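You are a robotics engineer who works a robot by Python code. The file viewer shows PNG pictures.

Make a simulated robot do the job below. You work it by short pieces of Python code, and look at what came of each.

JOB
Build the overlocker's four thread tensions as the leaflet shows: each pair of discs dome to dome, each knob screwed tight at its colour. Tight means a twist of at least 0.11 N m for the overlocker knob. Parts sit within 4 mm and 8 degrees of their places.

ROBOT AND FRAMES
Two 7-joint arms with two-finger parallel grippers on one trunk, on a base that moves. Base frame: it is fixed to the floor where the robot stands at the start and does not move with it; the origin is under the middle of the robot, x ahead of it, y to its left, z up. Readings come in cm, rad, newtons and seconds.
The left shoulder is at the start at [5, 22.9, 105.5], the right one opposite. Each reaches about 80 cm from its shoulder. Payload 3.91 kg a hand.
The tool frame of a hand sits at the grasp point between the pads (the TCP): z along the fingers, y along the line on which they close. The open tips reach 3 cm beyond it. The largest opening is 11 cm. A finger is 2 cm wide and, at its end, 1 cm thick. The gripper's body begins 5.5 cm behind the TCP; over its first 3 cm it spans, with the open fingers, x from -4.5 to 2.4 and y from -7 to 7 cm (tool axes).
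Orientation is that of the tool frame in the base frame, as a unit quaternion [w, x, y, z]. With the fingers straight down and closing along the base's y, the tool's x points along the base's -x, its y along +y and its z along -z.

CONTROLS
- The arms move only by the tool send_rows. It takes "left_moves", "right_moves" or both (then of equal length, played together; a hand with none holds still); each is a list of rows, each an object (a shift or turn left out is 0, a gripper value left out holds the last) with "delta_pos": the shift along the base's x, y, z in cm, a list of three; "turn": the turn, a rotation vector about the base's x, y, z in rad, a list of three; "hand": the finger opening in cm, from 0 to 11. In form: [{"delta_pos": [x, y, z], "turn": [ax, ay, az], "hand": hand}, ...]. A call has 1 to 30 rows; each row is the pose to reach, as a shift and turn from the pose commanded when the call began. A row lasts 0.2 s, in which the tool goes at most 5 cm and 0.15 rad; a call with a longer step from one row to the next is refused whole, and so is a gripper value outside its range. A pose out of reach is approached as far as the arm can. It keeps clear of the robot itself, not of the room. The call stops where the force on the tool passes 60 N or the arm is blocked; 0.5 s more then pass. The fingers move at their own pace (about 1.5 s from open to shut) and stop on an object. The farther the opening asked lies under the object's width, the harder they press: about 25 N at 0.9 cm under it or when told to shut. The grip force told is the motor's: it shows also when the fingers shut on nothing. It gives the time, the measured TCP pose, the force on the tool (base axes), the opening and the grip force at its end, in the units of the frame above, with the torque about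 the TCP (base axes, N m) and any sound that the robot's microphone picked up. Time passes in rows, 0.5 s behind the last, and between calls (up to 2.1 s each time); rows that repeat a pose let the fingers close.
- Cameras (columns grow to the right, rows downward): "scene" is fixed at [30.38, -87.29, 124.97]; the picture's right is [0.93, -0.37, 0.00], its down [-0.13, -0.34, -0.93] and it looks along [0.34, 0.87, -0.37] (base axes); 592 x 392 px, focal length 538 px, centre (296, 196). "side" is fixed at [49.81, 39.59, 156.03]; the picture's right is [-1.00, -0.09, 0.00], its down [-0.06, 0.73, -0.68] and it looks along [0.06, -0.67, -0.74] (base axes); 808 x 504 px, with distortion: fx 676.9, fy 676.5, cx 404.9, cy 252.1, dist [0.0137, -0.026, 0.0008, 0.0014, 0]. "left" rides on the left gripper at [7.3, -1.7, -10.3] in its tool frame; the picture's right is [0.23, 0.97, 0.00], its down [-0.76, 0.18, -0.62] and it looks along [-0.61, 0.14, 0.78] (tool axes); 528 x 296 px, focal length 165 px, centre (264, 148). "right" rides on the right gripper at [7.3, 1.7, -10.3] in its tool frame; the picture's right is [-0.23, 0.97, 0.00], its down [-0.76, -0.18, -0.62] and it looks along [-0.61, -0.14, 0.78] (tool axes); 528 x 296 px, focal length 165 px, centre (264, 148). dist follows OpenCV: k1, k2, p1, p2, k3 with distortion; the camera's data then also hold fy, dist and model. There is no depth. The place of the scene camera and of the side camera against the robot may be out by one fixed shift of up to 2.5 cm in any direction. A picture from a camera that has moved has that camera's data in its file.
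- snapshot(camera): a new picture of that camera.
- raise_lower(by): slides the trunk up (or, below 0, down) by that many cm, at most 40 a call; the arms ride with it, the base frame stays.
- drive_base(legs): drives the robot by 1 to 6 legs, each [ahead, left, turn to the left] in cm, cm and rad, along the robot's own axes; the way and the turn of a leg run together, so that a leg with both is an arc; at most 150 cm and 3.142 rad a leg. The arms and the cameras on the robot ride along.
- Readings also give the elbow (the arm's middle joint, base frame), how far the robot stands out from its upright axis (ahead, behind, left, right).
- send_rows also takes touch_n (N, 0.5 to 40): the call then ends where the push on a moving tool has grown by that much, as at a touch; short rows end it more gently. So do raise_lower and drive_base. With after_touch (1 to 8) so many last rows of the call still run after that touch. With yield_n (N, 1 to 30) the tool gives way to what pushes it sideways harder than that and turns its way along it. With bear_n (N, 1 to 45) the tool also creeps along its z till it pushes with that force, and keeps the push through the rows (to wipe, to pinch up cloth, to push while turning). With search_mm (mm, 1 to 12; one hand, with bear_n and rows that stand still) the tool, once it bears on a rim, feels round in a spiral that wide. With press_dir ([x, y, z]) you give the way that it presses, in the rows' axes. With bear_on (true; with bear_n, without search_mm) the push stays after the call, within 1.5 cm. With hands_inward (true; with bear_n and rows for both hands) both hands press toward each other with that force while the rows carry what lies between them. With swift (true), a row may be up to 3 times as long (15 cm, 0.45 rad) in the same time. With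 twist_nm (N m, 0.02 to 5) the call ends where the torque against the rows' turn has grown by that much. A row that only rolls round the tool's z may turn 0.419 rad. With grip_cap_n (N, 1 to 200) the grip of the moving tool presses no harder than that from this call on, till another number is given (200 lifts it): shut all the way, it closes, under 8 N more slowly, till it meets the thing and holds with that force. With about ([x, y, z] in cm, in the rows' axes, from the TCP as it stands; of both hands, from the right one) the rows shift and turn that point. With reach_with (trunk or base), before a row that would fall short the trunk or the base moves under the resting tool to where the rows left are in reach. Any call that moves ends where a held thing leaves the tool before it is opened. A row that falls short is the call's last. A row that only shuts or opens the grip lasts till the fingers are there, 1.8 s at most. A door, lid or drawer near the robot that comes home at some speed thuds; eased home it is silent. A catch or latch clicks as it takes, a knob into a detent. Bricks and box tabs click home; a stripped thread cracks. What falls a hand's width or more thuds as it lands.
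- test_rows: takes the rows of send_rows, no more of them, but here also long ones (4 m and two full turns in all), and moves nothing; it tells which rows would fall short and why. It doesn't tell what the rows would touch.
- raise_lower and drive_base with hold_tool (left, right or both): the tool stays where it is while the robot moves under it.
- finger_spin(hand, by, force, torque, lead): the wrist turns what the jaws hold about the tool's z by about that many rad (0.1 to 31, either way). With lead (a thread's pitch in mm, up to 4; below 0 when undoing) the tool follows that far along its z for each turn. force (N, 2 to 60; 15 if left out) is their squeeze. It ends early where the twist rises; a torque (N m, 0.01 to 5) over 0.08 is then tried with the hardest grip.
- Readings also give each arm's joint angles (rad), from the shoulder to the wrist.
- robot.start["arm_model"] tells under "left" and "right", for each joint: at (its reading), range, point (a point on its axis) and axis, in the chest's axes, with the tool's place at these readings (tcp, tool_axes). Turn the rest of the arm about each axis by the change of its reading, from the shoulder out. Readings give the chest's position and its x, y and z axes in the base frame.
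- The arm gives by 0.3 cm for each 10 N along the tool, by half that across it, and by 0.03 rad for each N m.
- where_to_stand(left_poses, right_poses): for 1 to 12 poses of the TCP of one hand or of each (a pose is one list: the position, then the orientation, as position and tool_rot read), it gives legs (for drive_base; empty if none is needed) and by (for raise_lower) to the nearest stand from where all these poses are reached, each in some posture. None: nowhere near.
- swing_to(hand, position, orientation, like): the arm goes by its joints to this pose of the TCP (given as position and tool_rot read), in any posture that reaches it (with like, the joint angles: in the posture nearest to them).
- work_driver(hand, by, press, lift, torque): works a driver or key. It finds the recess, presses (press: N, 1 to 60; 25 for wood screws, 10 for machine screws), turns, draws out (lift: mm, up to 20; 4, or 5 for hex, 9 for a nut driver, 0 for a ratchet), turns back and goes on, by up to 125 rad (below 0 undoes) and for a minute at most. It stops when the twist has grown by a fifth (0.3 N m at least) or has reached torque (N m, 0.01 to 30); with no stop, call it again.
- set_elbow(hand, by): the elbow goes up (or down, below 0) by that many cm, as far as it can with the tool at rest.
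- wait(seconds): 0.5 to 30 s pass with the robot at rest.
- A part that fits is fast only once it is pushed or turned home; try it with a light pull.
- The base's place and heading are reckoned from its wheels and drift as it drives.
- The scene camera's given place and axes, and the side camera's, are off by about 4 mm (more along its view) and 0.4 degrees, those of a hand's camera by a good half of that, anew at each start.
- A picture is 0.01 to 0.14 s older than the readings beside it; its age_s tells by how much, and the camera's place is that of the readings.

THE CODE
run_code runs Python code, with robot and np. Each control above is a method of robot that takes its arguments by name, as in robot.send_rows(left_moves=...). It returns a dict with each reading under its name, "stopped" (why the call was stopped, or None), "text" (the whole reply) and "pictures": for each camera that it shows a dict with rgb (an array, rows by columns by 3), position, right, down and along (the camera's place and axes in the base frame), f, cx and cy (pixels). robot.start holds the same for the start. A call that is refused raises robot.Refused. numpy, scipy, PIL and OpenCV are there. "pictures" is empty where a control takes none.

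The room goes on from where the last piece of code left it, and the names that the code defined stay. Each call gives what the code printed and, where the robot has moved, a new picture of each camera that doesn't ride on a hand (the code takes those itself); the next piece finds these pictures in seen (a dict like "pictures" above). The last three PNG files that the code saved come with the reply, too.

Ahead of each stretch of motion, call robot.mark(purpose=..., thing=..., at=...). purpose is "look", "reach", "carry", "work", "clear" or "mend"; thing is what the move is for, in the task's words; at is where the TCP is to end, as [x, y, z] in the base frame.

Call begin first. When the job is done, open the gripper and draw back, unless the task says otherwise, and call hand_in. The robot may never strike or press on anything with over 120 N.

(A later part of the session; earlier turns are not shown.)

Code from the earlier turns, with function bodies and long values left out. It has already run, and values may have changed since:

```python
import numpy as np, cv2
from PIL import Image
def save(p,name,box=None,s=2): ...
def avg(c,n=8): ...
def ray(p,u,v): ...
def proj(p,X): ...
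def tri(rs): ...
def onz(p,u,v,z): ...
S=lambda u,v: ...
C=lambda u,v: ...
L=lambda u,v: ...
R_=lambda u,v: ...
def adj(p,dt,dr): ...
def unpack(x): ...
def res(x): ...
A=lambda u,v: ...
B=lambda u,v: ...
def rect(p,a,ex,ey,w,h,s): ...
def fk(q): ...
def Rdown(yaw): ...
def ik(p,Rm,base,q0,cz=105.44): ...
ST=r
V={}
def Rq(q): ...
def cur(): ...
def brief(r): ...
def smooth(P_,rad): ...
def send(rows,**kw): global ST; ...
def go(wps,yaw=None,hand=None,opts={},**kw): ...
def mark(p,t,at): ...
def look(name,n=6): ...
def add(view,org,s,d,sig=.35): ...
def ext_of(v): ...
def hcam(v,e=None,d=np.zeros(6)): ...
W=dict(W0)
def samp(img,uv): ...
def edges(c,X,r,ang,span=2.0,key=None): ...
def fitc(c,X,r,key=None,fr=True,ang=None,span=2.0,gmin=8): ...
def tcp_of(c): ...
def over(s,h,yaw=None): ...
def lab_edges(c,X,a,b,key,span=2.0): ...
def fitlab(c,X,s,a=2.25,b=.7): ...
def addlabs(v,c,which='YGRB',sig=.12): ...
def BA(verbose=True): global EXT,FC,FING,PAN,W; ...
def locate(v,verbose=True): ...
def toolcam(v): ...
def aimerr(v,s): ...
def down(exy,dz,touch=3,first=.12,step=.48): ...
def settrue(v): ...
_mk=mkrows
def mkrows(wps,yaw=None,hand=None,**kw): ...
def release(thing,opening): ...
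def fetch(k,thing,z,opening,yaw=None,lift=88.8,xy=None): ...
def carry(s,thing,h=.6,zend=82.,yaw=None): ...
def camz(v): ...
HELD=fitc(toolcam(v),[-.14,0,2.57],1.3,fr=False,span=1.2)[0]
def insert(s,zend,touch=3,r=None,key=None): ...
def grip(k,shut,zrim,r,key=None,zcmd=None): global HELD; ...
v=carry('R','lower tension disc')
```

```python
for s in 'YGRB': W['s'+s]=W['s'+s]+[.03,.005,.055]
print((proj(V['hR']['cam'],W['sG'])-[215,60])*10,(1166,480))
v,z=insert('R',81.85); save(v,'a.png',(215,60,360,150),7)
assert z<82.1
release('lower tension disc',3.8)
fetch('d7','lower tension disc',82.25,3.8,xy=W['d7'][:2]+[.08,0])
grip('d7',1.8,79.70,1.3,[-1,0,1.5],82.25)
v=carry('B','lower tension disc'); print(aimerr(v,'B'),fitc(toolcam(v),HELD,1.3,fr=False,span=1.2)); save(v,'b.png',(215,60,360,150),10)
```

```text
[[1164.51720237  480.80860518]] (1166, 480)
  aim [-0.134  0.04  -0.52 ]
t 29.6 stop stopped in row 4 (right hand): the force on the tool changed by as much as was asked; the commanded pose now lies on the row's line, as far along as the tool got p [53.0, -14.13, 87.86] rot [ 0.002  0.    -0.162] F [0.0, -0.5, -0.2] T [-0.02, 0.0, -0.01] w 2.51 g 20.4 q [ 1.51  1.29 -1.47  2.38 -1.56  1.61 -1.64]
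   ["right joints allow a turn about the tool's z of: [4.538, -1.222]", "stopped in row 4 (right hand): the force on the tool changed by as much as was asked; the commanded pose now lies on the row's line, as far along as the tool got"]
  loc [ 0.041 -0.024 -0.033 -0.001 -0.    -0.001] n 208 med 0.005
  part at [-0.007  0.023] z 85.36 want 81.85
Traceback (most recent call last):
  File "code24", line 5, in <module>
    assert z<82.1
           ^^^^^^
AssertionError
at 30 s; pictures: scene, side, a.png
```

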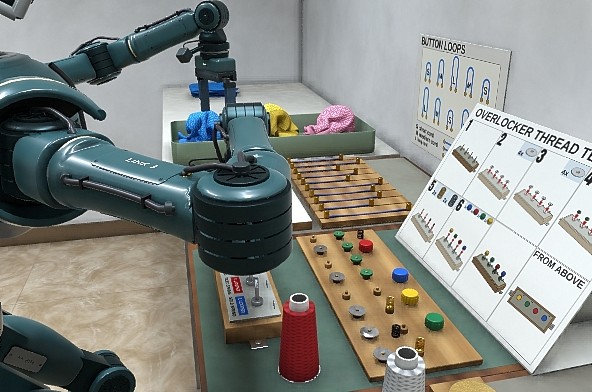

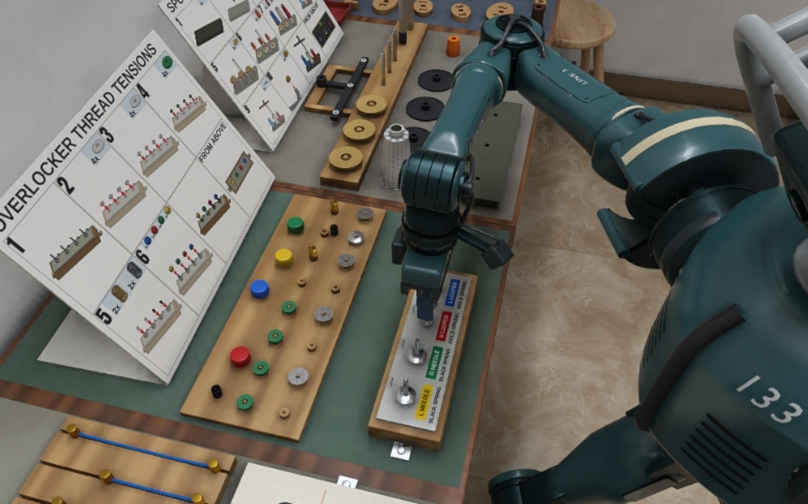

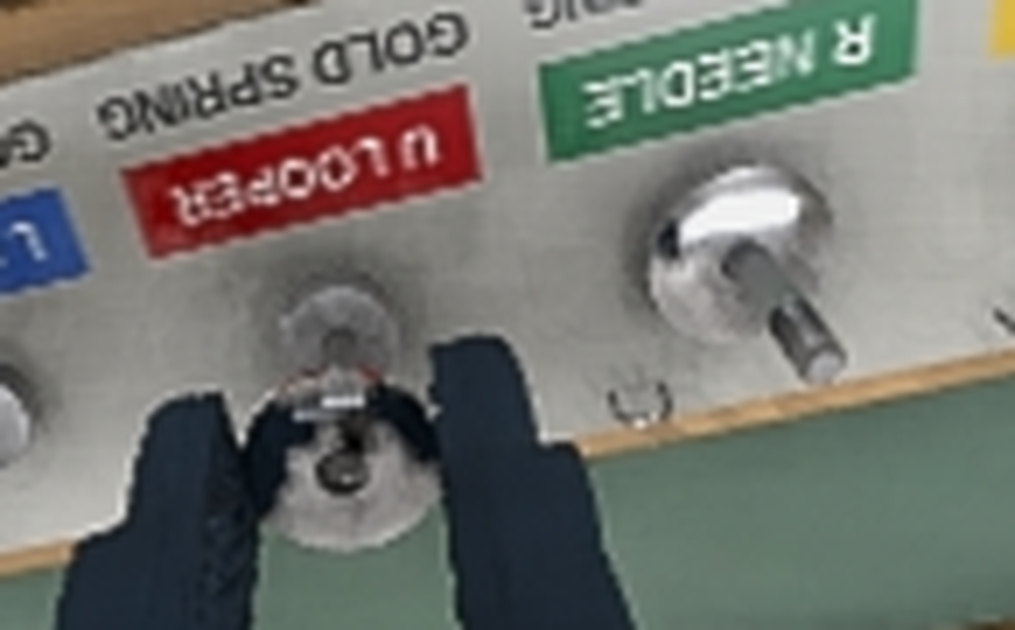

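```python
def overlay(v,circs,box,s,name):
    im=Image.fromarray(v['rgb']).crop(box);im=np.array(im.resize((im.width*s,im.height*s),Image.LANCZOS)); a=np.linspace(0,2*np.pi,40)
    raw=im.copy()
    for c,X,r,col in circs:
        uv=(proj(c,np.c_[X[0]+r*np.cos(a),X[1]+r*np.sin(a),np.full(40,X[2])])-box[:2])*s
        for u in uv: cv2.circle(im,(int(u[0]),int(u[1])),1,col,-1)
    Image.fromarray(np.hstack([raw,im])).save(name)
v=locate(look('iR2',8)); print(fitc(toolcam(v),HELD,1.3,fr=False,span=1.2),aimerr(v,'R'))
overlay(v,[(v['cam'],W['sR'],.25,(255,0,0)),(toolcam(v),HELD,1.3,(0,255,0)),(toolcam(v),HELD-[0,0,.2],.31,(0,255,0))],(244,106,284,144),20,'a.png')
```

```text
loc [ 0.002 -0.002 -0.003 -0.001 -0.    -0.001] n 208 med 0.005
(array([-0.17476388, -0.02569582,  2.47      ]), 1.3, np.float64(0.019817211248262412), np.int64(69)) [ 0.00587655 -0.0211506  -0.00382726]
at 30 s; pictures: a.png
```

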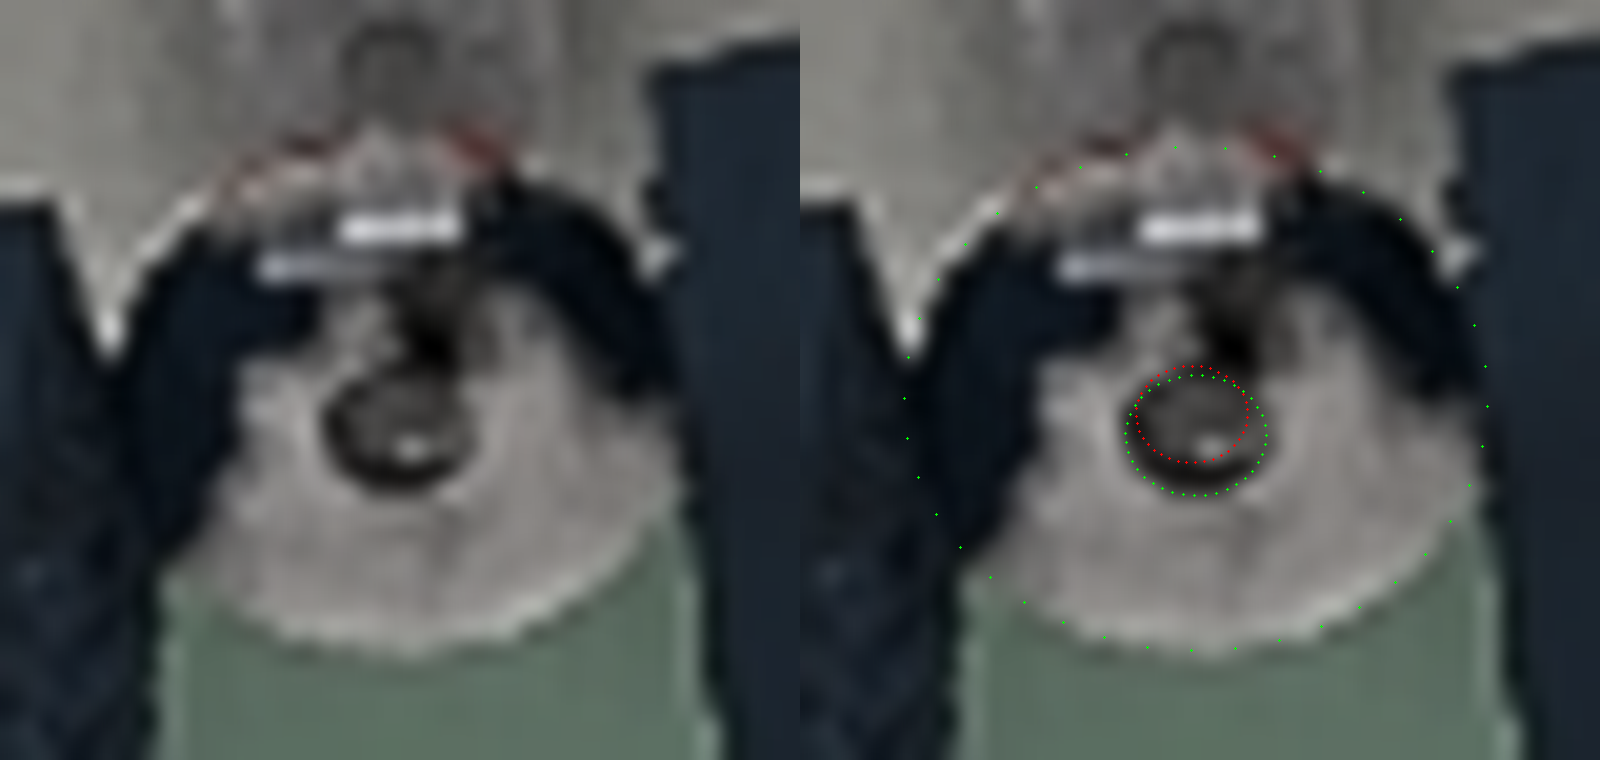

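```python
V['hR']=v
down([0,0],85.36-81.85,touch=4,first=.15)
v=locate(look('iR',4)); settrue(v); h=v['true']+v['Rt']@HELD; print(h-W['sR'],h[2]); save(v,'a.png',(215,60,360,150),7)
```

```text
t 30.9 stop stopped in row 4 (right hand): the force on the tool changed by as much as was asked; the commanded pose now lies on the row's line, as far along as the tool got p [52.97, -14.27, 87.55] rot [ 0.002  0.    -0.162] F [0.7, 0.0, -0.4] T [0.01, -0.03, 0.02] w 2.51 g 19.6 q [ 1.5   1.29 -1.48  2.38 -1.57  1.6  -1.64]
   ["right joints allow a turn about the tool's z of: [4.538, -1.222]", "stopped in row 4 (right hand): the force on the tool changed by as much as was asked; the commanded pose now lies on the row's line, as far along as the tool got"]
  loc [ 0.069  0.114 -0.092 -0.    -0.    -0.001] n 208 med 0.006
[-0.00945152  0.02167296 -0.36124377] 84.98818642681476
at 31 s; pictures: scene, side, a.png
```

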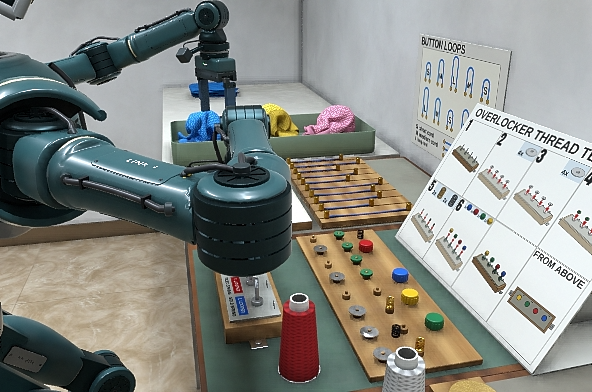

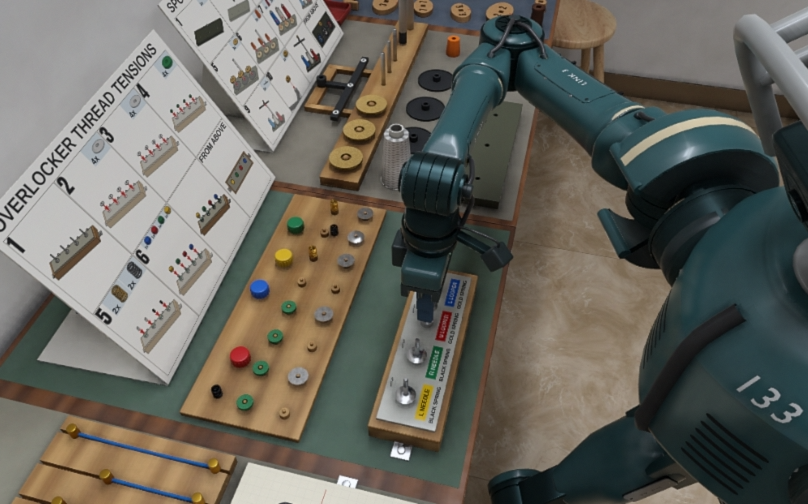

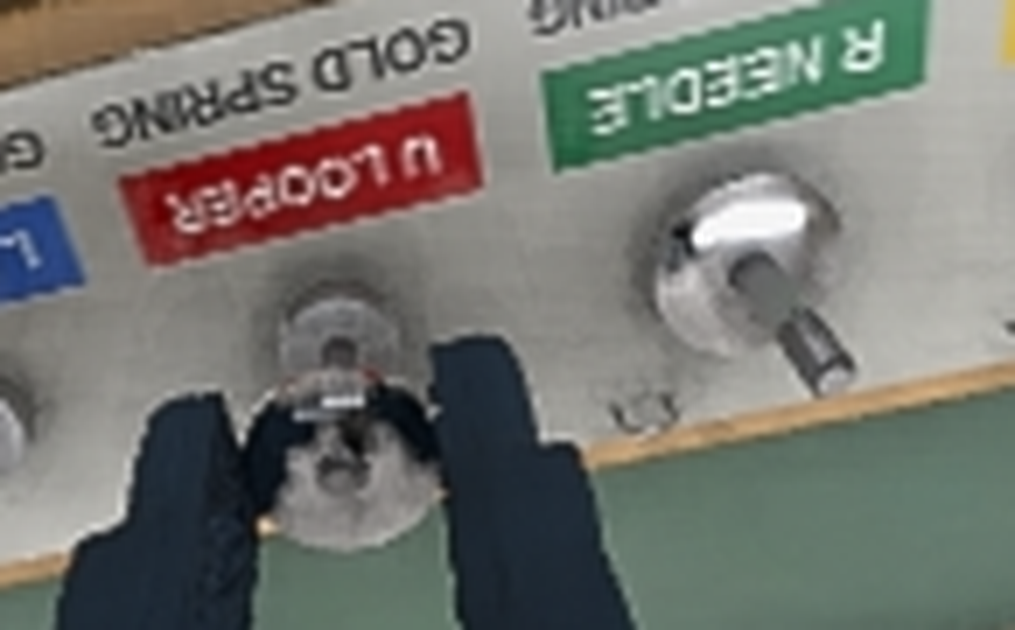

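```python
down([0,0],h[2]-81.9,touch=9,first=.15,step=.36)
v=locate(look('iR',4)); settrue(v); h=v['true']+v['Rt']@HELD; print(h-W['sR'],h[2],fitc(toolcam(v),HELD,1.3,fr=False,span=1.2)); save(v,'a.png',(215,60,360,150),7)
```

```text
t 33.3 stop None p [53.02, -14.13, 84.4] rot [ 0.002  0.    -0.162] F [0.7, 1.2, 0.4] T [0.02, -0.01, -0.01] w 2.51 g 19.6 q [ 1.42  1.29 -1.52  2.37 -1.67  1.53 -1.64]
   ["right joints allow a turn about the tool's z of: [4.538, -1.222]"]
  loc [ 0.029 -0.025  0.004 -0.    -0.    -0.   ] n 208 med 0.005
[ 6.37000987e-04  2.23475155e-02 -3.41504447e+00] 81.93438573197044 (array([-0.12786958, -0.03060329,  2.47      ]), 1.3, np.float64(0.036831061156032296), np.int64(63))
at 33 s; pictures: scene, side, a.png
```

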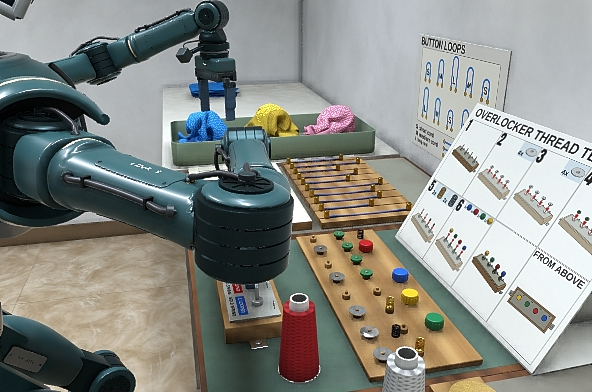

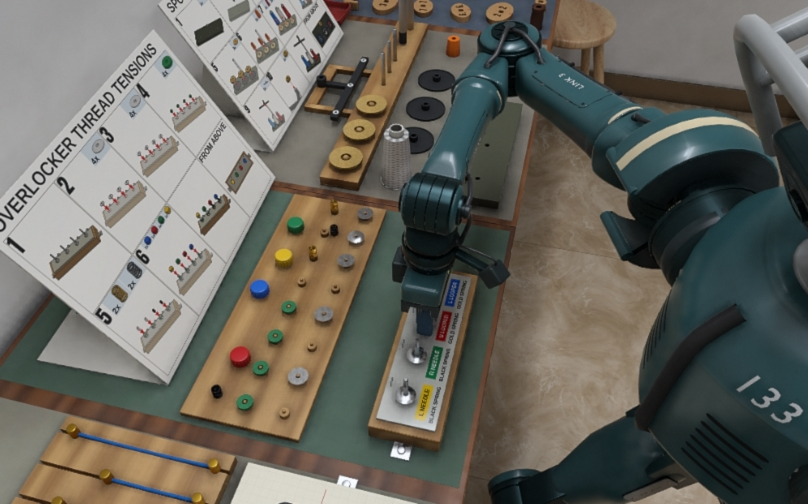

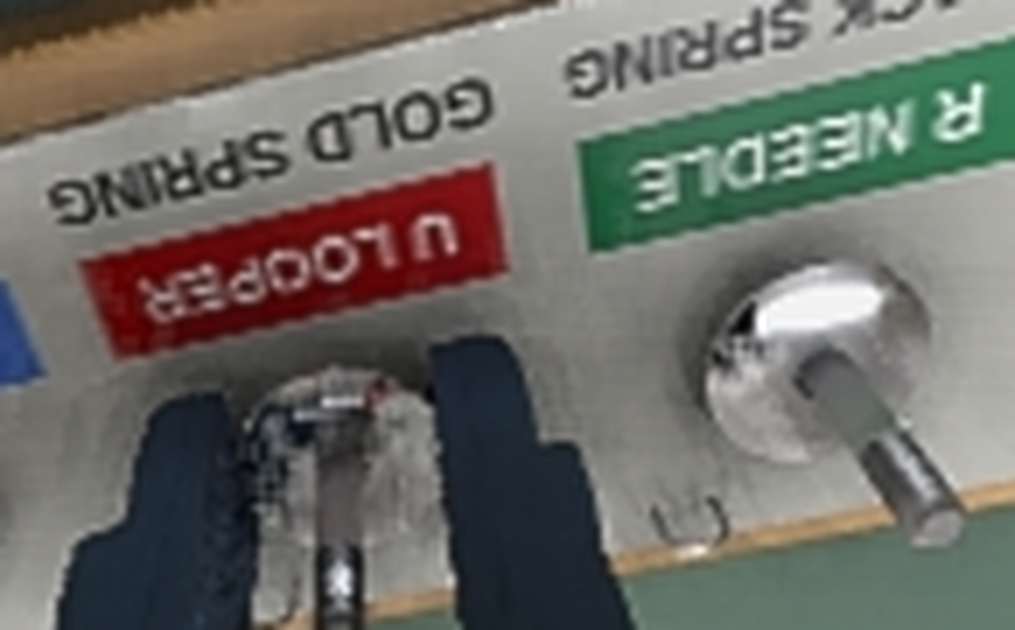

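```python
def down(exy,dz,touch=8,first=.08,step=.4):
    rows=[{'delta_pos':[float(exy[0]),float(exy[1]),-first]}]; z=first
    for s in [.15,.2,.25,.3]+[step]*30:
        if z>=dz-1e-6: break
        z=min(dz,z+s); rows.append({'delta_pos':[float(exy[0]),float(exy[1]),-float(z)]})
    return send(rows,touch_n=touch)
def insert(s,zend,touch=7):
    v=V['h'+s]; e=aimerr(v,s); print('  aim',e.round(3)); assert np.abs(e[:2]).max()<.4
    zr=(v['true']+v['Rt']@HELD)[2]
    down(e[:2],zr-zend,touch=touch)
    v=locate(look('i'+s,4)); settrue(v); h=v['true']+v['Rt']@HELD; print('  part at',(h-W['s'+s])[:2].round(3),'z',h[2].round(2),'want',zend)
    return v,h[2]
def carry(s,thing,h=.6,zend=82.,yaw=None):
    p,_=cur(); tg=over(s,h,yaw)+[-.1,0,0]; mark('carry',thing,over(s,zend-W['s'+s][2],yaw))
    d=(p-tg)*[1,1,0]; d/=np.linalg.norm(d)
    go([[p[0],p[1],p[2]+5],tg+d*5+[0,0,1.8],tg+[0,0,1.5],tg],yaw=yaw,rad=3,acc=1.0,turn_from=.15,turn_to=.8)
    v=locate(look('h'+s)); settrue(v); return v
release('lower tension disc',3.8)
fetch('d7','lower tension disc',82.25,3.8,xy=W['d7'][:2]+[.1,0])
grip('d7',1.8,79.70,1.3,[-1,0,1.5],82.25)
v=carry('B','lower tension disc'); print(aimerr(v,'B'),fitc(toolcam(v),HELD,1.3,fr=False,span=1.2)); save(v,'b.png',(215,60,360,150),10)
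```

```text
t 33.9 stop None p [53.01, -14.13, 84.4] rot [ 0.002  0.    -0.162] F [0.2, -0.6, -0.9] T [0.05, 0.04, -0.01] w 3.82 g 0.0 q [ 1.42  1.28 -1.52  2.37 -1.67  1.53 -1.64]
   ["right joints allow a turn about the tool's z of: [4.538, -1.222]"]
t 36.3 stop None p [65.13, -30.69, 82.35] rot [ 0.002  0.    -0.162] F [-0.2, -0.8, 0.1] T [-0.01, -0.01, 0.02] w 3.82 g 0.1 q [ 1.32  1.46 -1.46  1.8  -1.62  1.45 -2.39]
   ["right joints allow a turn about the tool's z of: [5.236, -0.524]"]
  before grip [-0.14 -0.11  2.56] 1.32 0.011 71
t 37.1 stop None p [65.07, -30.81, 82.37] rot [ 0.002  0.    -0.162] F [0.0, 0.7, 0.3] T [0.02, 0.01, 0.02] w 2.54 g 19.4 q [ 1.32  1.47 -1.46  1.8  -1.62  1.45 -2.39]
   ["right joints allow a turn about the tool's z of: [5.236, -0.524]"]
  z [82.35 82.19 82.37 82.23 82.25]
  held [-0.174 -0.011  2.578] 0.022 69
t 39.5 stop None p [51.89, -20.24, 88.57] rot [ 0.002  0.002 -0.162] F [0.2, 0.1, -1.0] T [-0.02, -0.05, 0.01] w 2.54 g 19.8 q [ 1.38  1.53 -1.32  2.41 -1.53  1.62 -1.85]
   ["right joints allow a turn about the tool's z of: [4.712, -1.047]"]
  loc [ 0.167  0.115 -0.114 -0.001 -0.    -0.   ] n 208 med 0.005
[ 0.06679308  0.00434531 -0.52798335] (array([-0.18068734, -0.01781754,  2.578     ]), 1.3, np.float64(0.014535064268726416), np.int64(70))
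at 40 s; pictures: scene, side, b.png
```

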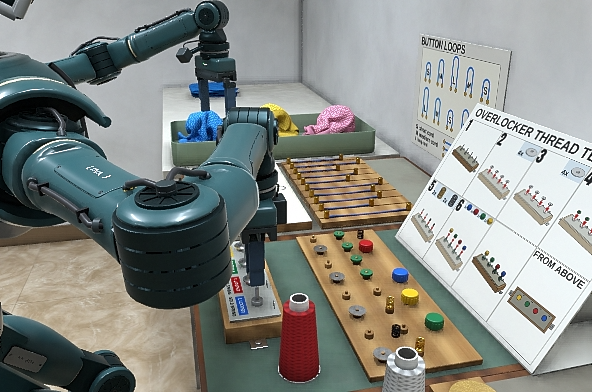

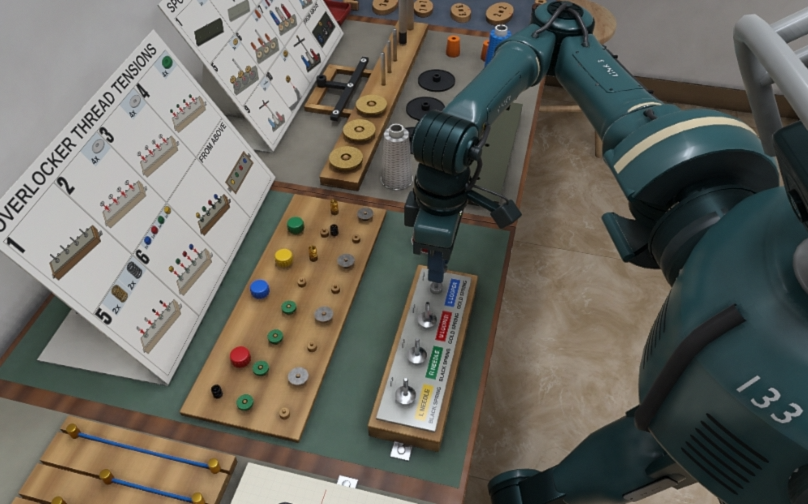

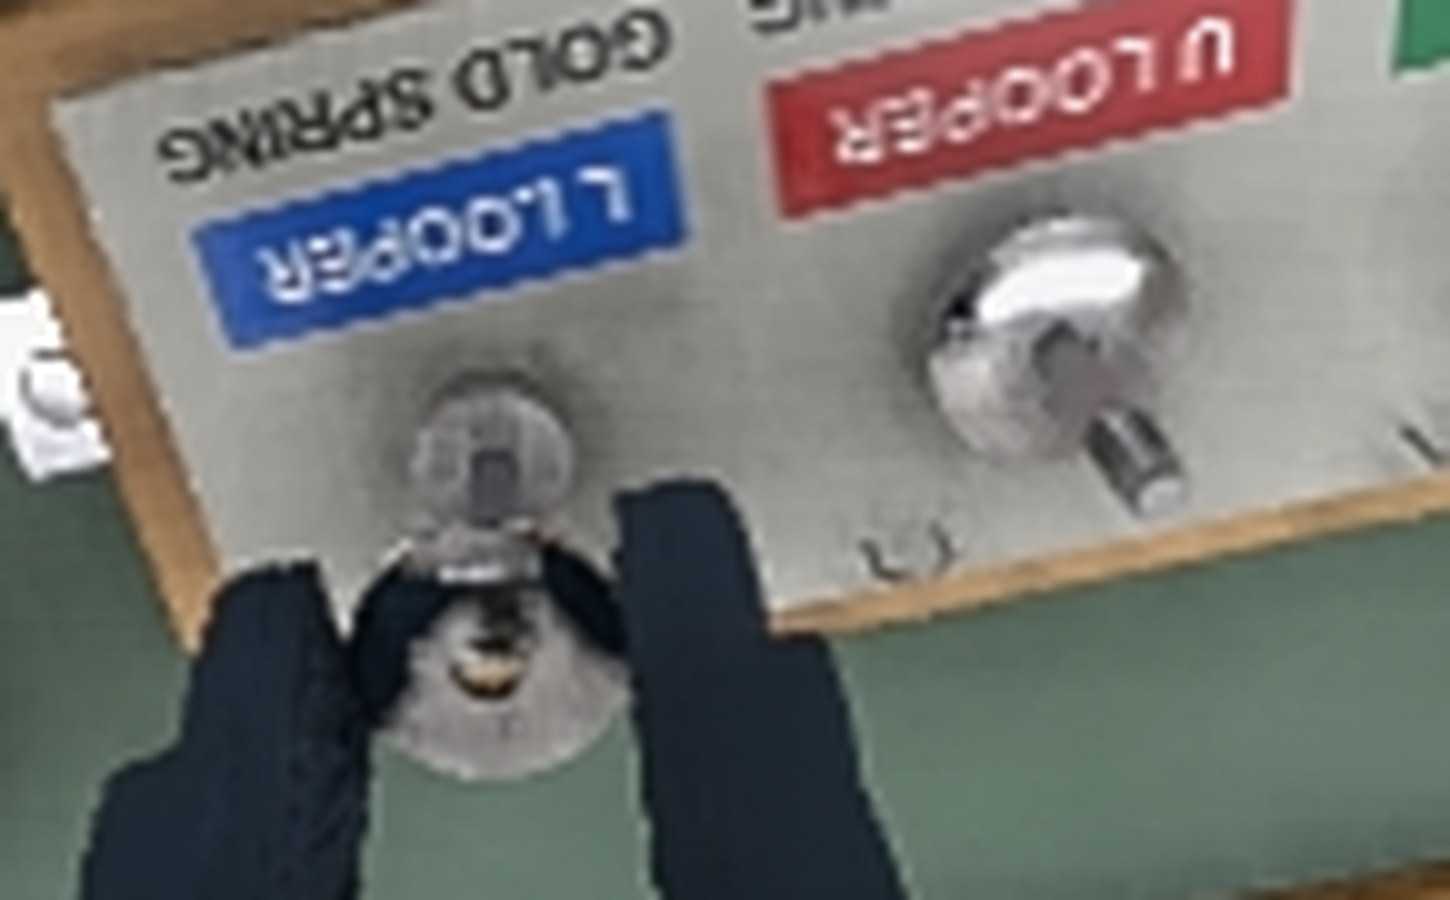

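```python
v,z=insert('B',81.92); save(v,'a.png',(215,60,360,150),6)
assert z<82.1
release('lower tension disc',3.8)
fetch('d2','upper tension disc',82.4,3.8,xy=W['d2'][:2]+[.1,0])
grip('d2',1.8,79.85,1.3,[-1,0,1.5],82.4); save(V['d2c'],'c.png',(215,60,360,150),6)
v=carry('Y','upper tension disc',zend=82.45); print(aimerr(v,'Y'),fitc(toolcam(v),HELD,1.3,fr=False,span=1.2)); save(v,'b.png',(170,60,315,150),10)
```

```text
aim [ 0.067  0.004 -0.528]
t 42.5 stop None p [52.15, -20.04, 84.61] rot [ 0.002  0.    -0.162] F [-0.9, -1.1, -0.2] T [-0.02, 0.0, 0.0] w 2.54 g 19.4 q [ 1.28  1.53 -1.38  2.4  -1.66  1.51 -1.85]
   ["right joints allow a turn about the tool's z of: [4.712, -1.047]"]
  loc [ 0.061 -0.049 -0.037 -0.001 -0.    -0.   ] n 196 med 0.005
  part at [0.093 0.033] z 82.0 want 81.92
t 43.2 stop None p [52.15, -20.04, 84.6] rot [ 0.002  0.    -0.162] F [-0.3, 0.0, 0.0] T [0.03, -0.02, 0.0] w 3.83 g 0.1 q [ 1.28  1.53 -1.38  2.4  -1.66  1.51 -1.85]
   ["right joints allow a turn about the tool's z of: [4.712, -1.047]"]
t 46.1 stop None p [69.16, -5.13, 82.33] rot [ 0.002  0.    -0.162] F [-0.6, -0.2, -0.4] T [0.0, -0.01, 0.04] w 3.83 g 0.1 q [ 1.35  0.77 -1.41  1.64 -1.73  1.59 -1.87]
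   ["right joints allow a turn about the tool's z of: [4.887, -1.047]"]
  before grip [-0.01 -0.04  2.5 ] 1.32 0.011 68
t 47.1 stop None p [69.16, -5.12, 82.33] rot [ 0.002  0.    -0.162] F [-0.5, 0.6, 0.3] T [0.0, 0.03, -0.01] w 2.53 g 20.0 q [ 1.35  0.77 -1.41  1.64 -1.73  1.59 -1.87]
   ["right joints allow a turn about the tool's z of: [4.887, -1.047]"]
  z [82.33 82.32 82.33 82.32 82.4 ]
  held [-0.028 -0.036  2.49 ] 0.019 55
t 49.2 stop None p [55.06, -2.34, 88.35] rot [ 0.002  0.    -0.162] F [0.3, 0.1, -0.3] T [-0.01, -0.02, 0.01] w 2.53 g 19.8 q [ 1.41  0.81 -1.35  2.17 -1.61  1.72 -1.38]
   ["right joints allow a turn about the tool's z of: [4.363, -1.571]"]
  loc [ 0.039  0.012  0.046 -0.    -0.    -0.001] n 208 med 0.007
[-0.06268669 -0.01793655 -0.55696511] (array([-0.02879818, -0.01838861,  2.49      ]), 1.3, np.float64(0.014801836957658465), np.int64(66))
at 49 s; pictures: scene, side, a.png, c.png, b.png
```

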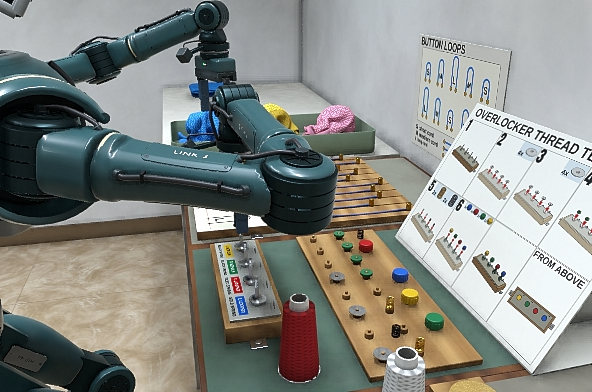

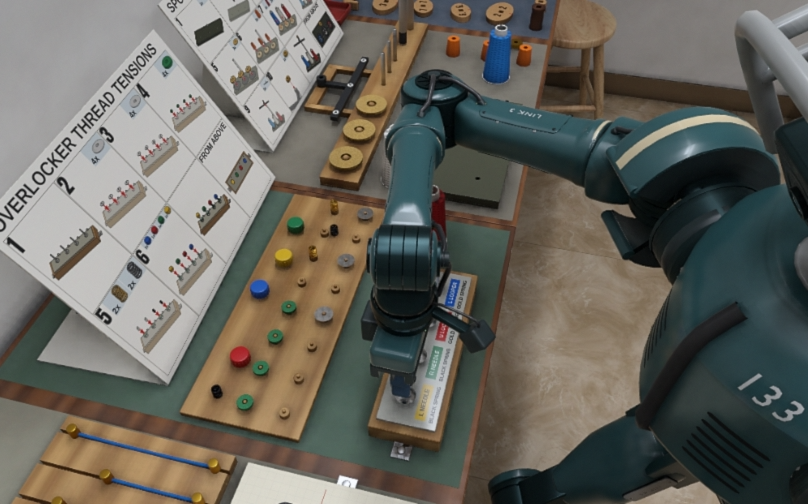

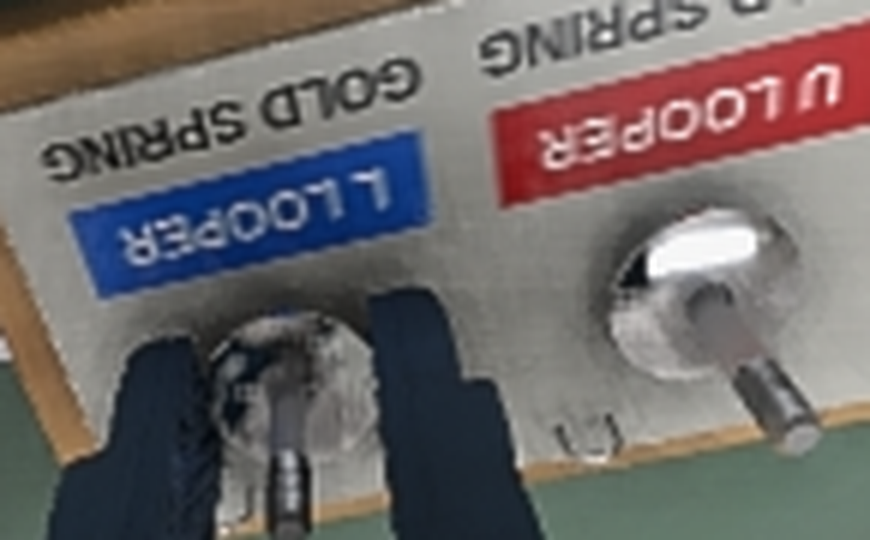

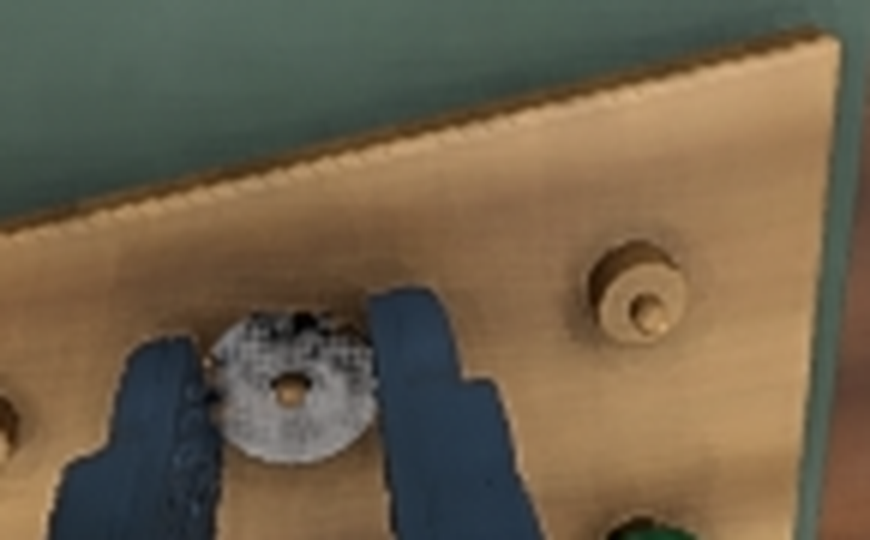

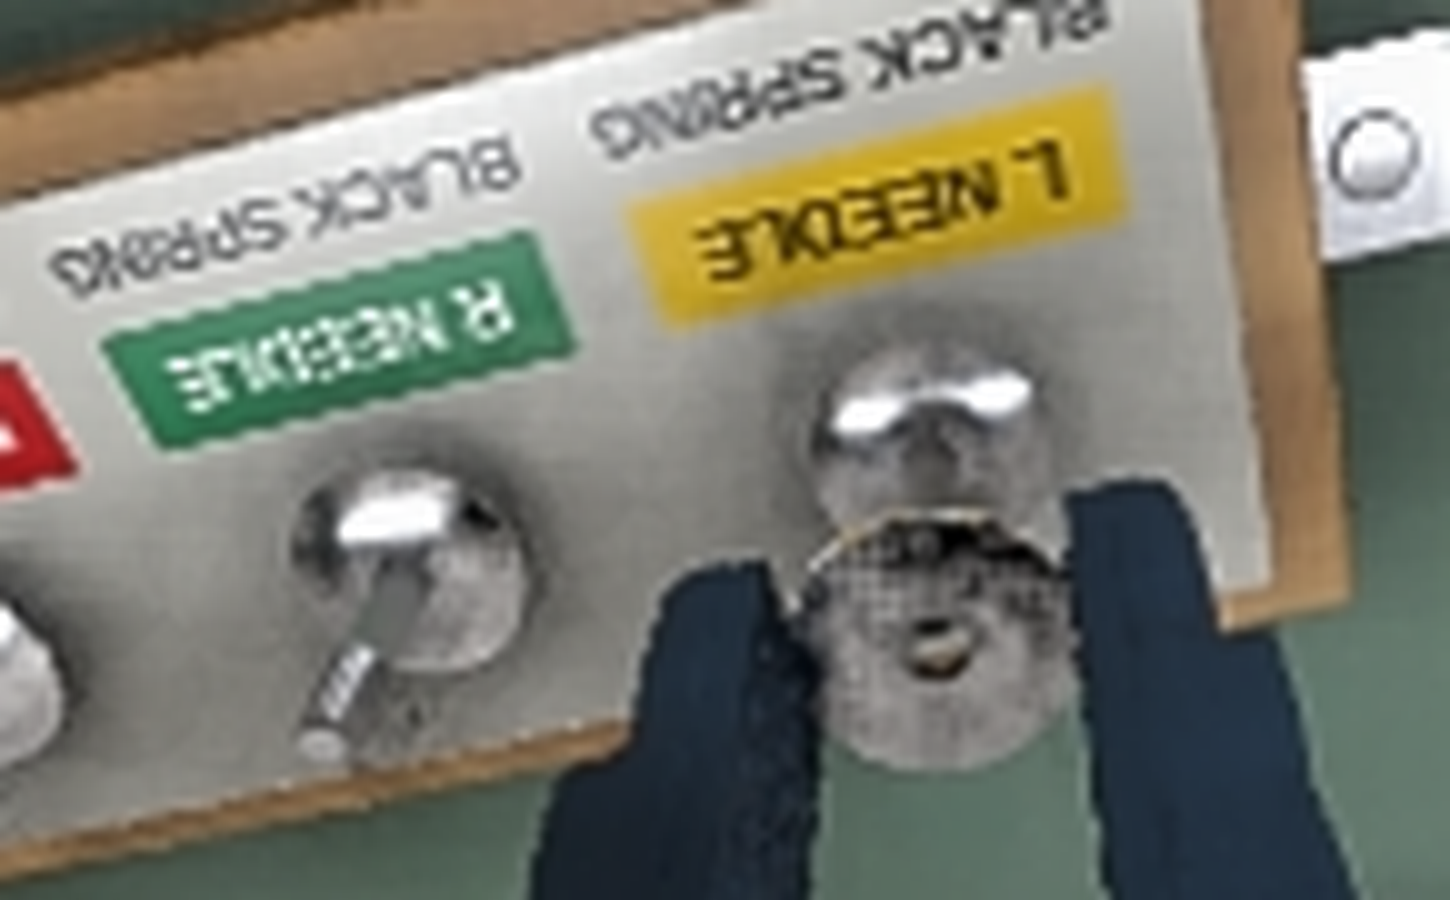

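```python
def down(exy,dz,touch=8,first=.08,step=.4,drift=-.045):
    rows=[{'delta_pos':[float(exy[0]),float(exy[1]),-first]}]; z=first
    for s in [.15,.2,.25,.3]+[step]*30:
        if z>=dz-1e-6: break
        z=min(dz,z+s); rows.append({'delta_pos':[float(exy[0]+drift*max(0,z-.5)/3.3),float(exy[1]),-float(z)]})
    return send(rows,touch_n=touch)
def refit(v,r,key=None):
    global HELD
    X,_,e,n=fitc(toolcam(v),HELD,r,key,fr=False,span=1.2); print('  refit',X.round(3),round(e,3),n); assert np.linalg.norm(X-HELD)<.12; HELD=(HELD+X)/2
refit(v,1.3)
v,z=insert('Y',82.42); save(v,'a.png',(170,60,315,150),6)
assert z<82.65
release('upper tension disc',3.8)
fetch('d4','upper tension disc',82.42,3.8,xy=W['d4'][:2]+[.1,0])
grip('d4',1.8,79.85,1.3,[-1,0,1.5],82.42)
v=carry('G','upper tension disc',zend=82.45); refit(v,1.3); print(aimerr(v,'G')); save(v,'b.png',(215,60,360,150),10)
```

```text
refit [-0.029 -0.018  2.49 ] 0.015 66
  aim [-0.065 -0.027 -0.557]
t 52.0 stop None p [54.92, -2.4, 85.18] rot [ 0.002  0.    -0.162] F [0.4, 0.7, 3.0] T [0.0, -0.01, 0.02] w 2.53 g 19.9 q [ 1.34  0.82 -1.4   2.17 -1.7   1.66 -1.4 ]
   ["right joints allow a turn about the tool's z of: [4.363, -1.571]"]
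  loc [ 0.08   0.008 -0.063  0.001 -0.001  0.   ] n 208 med 0.007
  part at [-0.033 -0.035] z 82.63 want 82.42
t 52.6 stop None p [54.88, -2.36, 85.04] rot [ 0.002  0.    -0.162] F [0.0, 0.8, -0.6] T [-0.04, 0.01, -0.04] w 3.83 g 0.0 q [ 1.34  0.82 -1.4   2.17 -1.7   1.66 -1.4 ]
   ["right joints allow a turn about the tool's z of: [4.363, -1.571]"]
t 55.3 stop None p [67.6, -15.25, 82.33] rot [ 0.002  0.    -0.162] F [0.5, -0.6, 0.1] T [-0.01, -0.03, 0.01] w 3.83 g 0.1 q [ 1.27  1.07 -1.35  1.79 -1.72  1.56 -2.02]
   ["right joints allow a turn about the tool's z of: [5.061, -0.873]"]
  before grip [-0.11 -0.05  2.5 ] 1.31 0.009 67
t 56.0 stop None p [67.59, -15.25, 82.32] rot [ 0.002  0.    -0.162] F [0.9, -0.4, 0.3] T [0.01, 0.01, -0.03] w 2.54 g 20.0 q [ 1.27  1.07 -1.35  1.79 -1.72  1.56 -2.02]
   ["right joints allow a turn about the tool's z of: [5.061, -0.873]"]
  z [82.33 82.3  82.32 82.29 82.42]
  held [-0.12  -0.026  2.482] 0.014 58
t 58.2 stop None p [54.05, -8.42, 88.52] rot [ 0.002  0.    -0.162] F [-0.3, 0.1, -0.2] T [0.03, -0.02, 0.02] w 2.51 g 19.9 q [ 1.38  1.04 -1.31  2.3  -1.58  1.7  -1.49]
   ["right joints allow a turn about the tool's z of: [4.363, -1.396]"]
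  loc [ 0.046 -0.005 -0.024 -0.001 -0.    -0.   ] n 208 med 0.006
  refit [-0.124 -0.013  2.482] 0.021 60
[-0.0784018   0.15250635 -0.66481709]
at 58 s; pictures: scene, side, a.png, b.png
```

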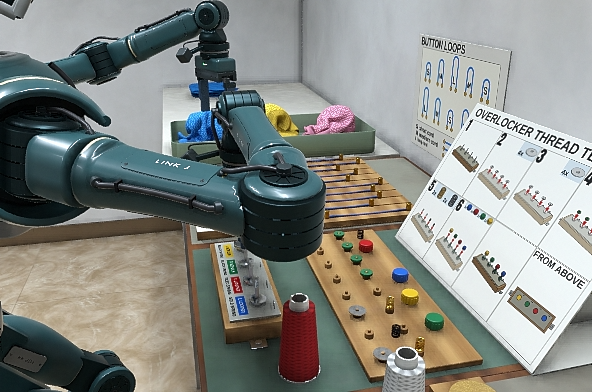

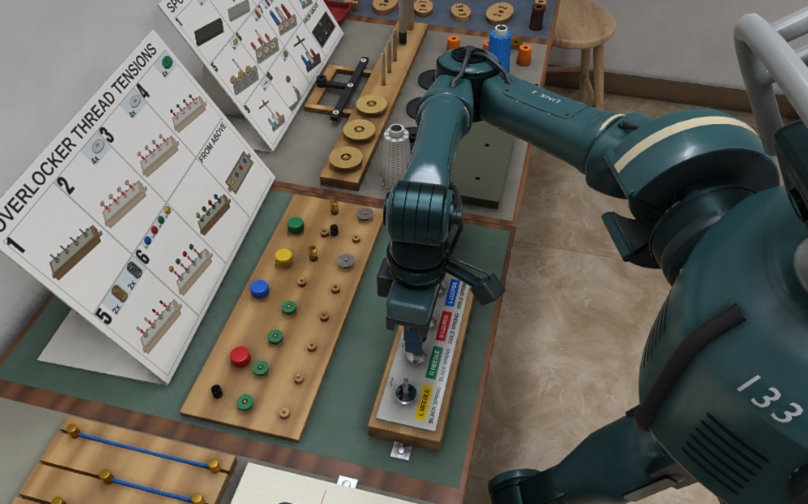

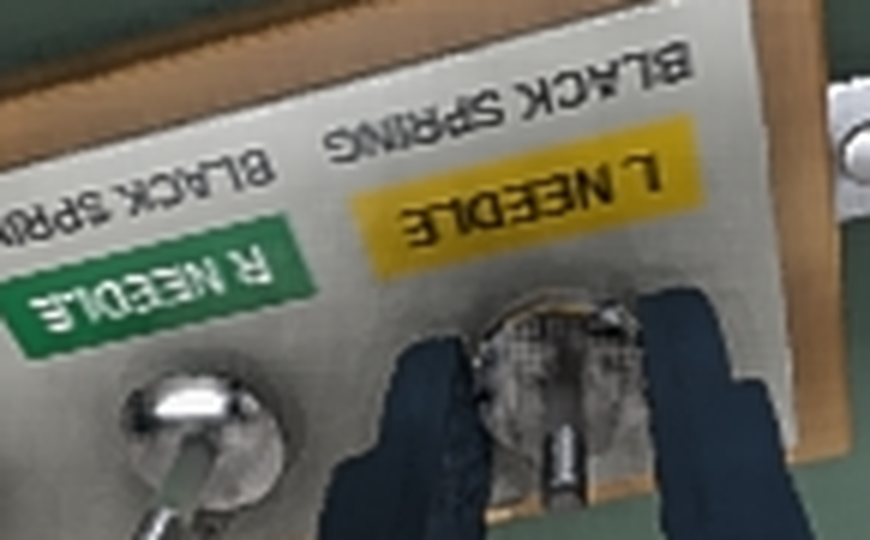

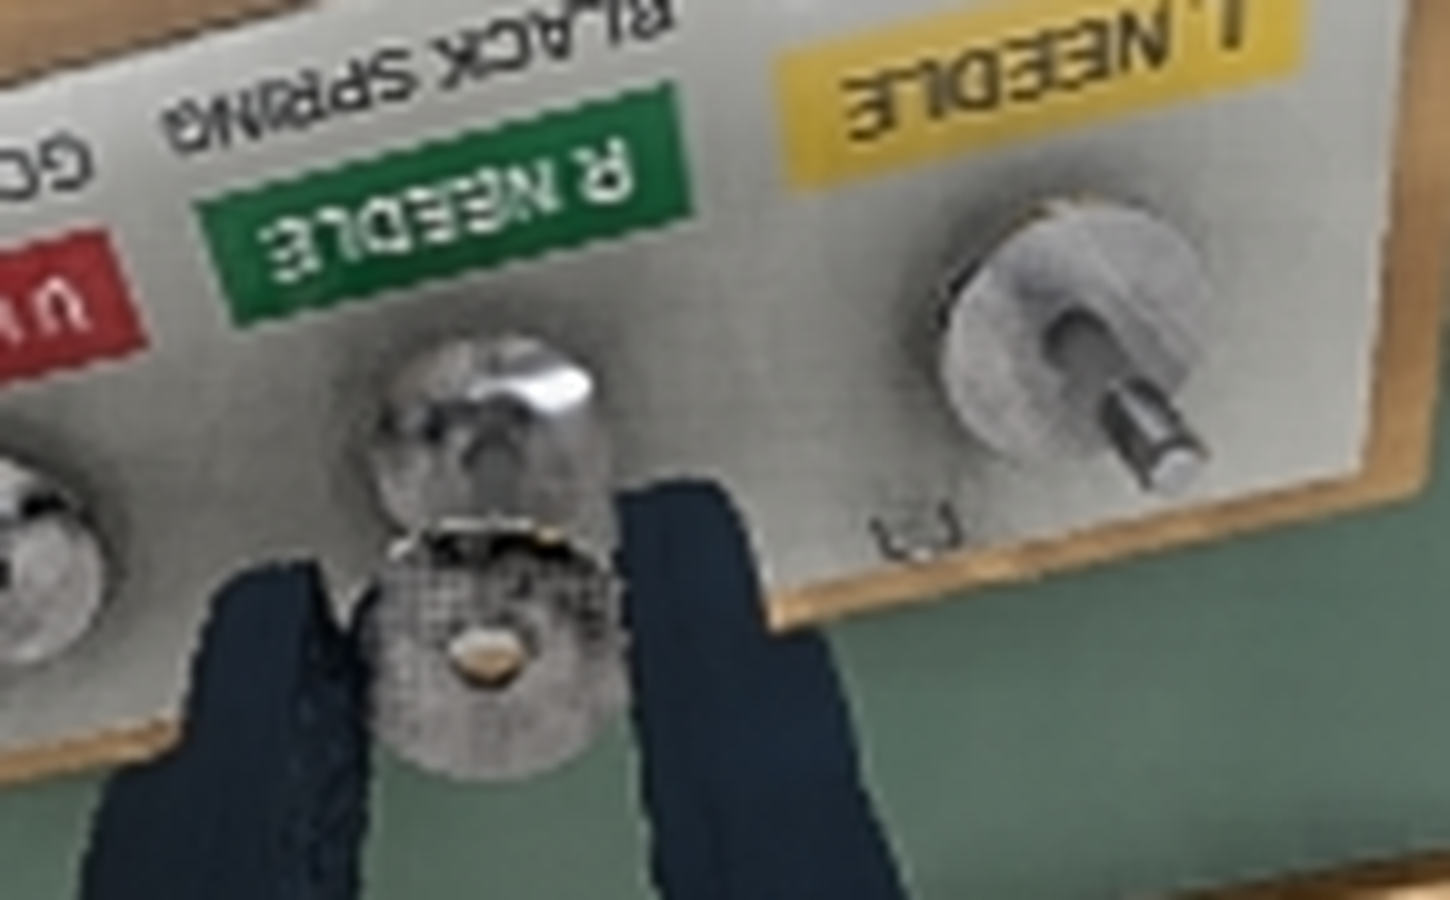

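```python
sd_=dict(FC['side'],rgb=avg('side',4)['rgb'])
for z in(82.2,82.4,82.6):
    a=fitc(v['cam'],[*W['sY'][:2],z],1.3,span=1.5);b=fitc(sd_,[*W['sY'][:2],z],1.3,[-1,-1,-1],span=1.5); print(z,(a[0]-W['sY'])[:2].round(2),round(a[1],2),(b[0]-W['sY'])[:2].round(2),round(b[1],2))
v,z=insert('G',82.52); save(v,'a.png',(215,60,360,150),6)
assert z<82.75
release('upper tension disc',3.8)
fetch('d6','upper tension disc',82.45,3.8,xy=W['d6'][:2]+[.12,0])
grip('d6',1.8,79.85,1.3,[-1,0,1.5],82.4)
v=carry('R','upper tension disc',zend=82.55); refit(v,1.3); print(aimerr(v,'R')); save(v,'b.png',(215,60,360,150),10)
```

```text
82.2 [0.04 0.01] 1.31 [-0.03 -0.11] 1.28
82.4 [-0.05 -0.03] 1.3 [-0.04  0.01] 1.28
82.6 [-0.15 -0.07] 1.28 [-0.05  0.13] 1.28
  aim [-0.078  0.153 -0.665]
t 60.8 stop None p [54.01, -8.36, 85.06] rot [ 0.    -0.004 -0.162] F [0.7, -2.1, 5.5] T [-0.11, -0.05, 0.03] w 2.51 g 19.7 q [ 1.31  1.04 -1.36  2.3  -1.69  1.65 -1.49]
   ["right joints allow a turn about the tool's z of: [4.538, -1.396]"]
  loc [-0.009  0.096 -0.027  0.    -0.    -0.001] n 208 med 0.007
  part at [-0.007  0.004] z 82.55 want 82.52
t 61.8 stop None p [54.0, -8.37, 85.06] rot [ 0.    -0.006 -0.162] F [0.6, 0.3, -0.7] T [0.0, 0.0, -0.01] w 3.81 g 0.1 q [ 1.31  1.04 -1.36  2.3  -1.69  1.65 -1.49]
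   ["right joints allow a turn about the tool's z of: [4.538, -1.396]"]
t 64.5 stop None p [65.95, -25.56, 82.31] rot [ 0.004  0.002 -0.162] F [-1.1, -0.2, 0.2] T [0.0, 0.01, -0.03] w 3.81 g 0.0 q [ 1.2   1.34 -1.3   1.82 -1.67  1.5  -2.26]
   ["right joints allow a turn about the tool's z of: [5.236, -0.698]"]
  before grip [-0.03 -0.07  2.46] 1.32 0.011 72
t 65.0 stop None p [65.96, -25.56, 82.31] rot [ 0.004  0.    -0.162] F [0.2, 0.5, 0.5] T [0.0, -0.01, -0.02] w 2.54 g 17.6 q [ 1.2   1.34 -1.3   1.82 -1.67  1.5  -2.26]
   ["right joints allow a turn about the tool's z of: [5.236, -0.698]"]
  z [82.31 82.21 82.31 82.21 82.4 ]
  held [-0.023 -0.024  2.438] 0.019 60
t 67.5 stop None p [53.28, -14.14, 88.51] rot [ 0.004  0.002 -0.162] F [-0.1, -0.5, -0.1] T [0.04, -0.02, -0.02] w 2.51 g 19.6 q [ 1.29  1.28 -1.24  2.37 -1.58  1.67 -1.65]
   ["right joints allow a turn about the tool's z of: [4.538, -1.222]"]
  loc [-0.03  -0.114 -0.075 -0.002  0.    -0.   ] n 208 med 0.006
  refit [-0.014 -0.023  2.438] 0.012 66
[-0.04823303  0.04343503 -0.64734946]
at 67 s; pictures: scene, side, a.png, b.png
```

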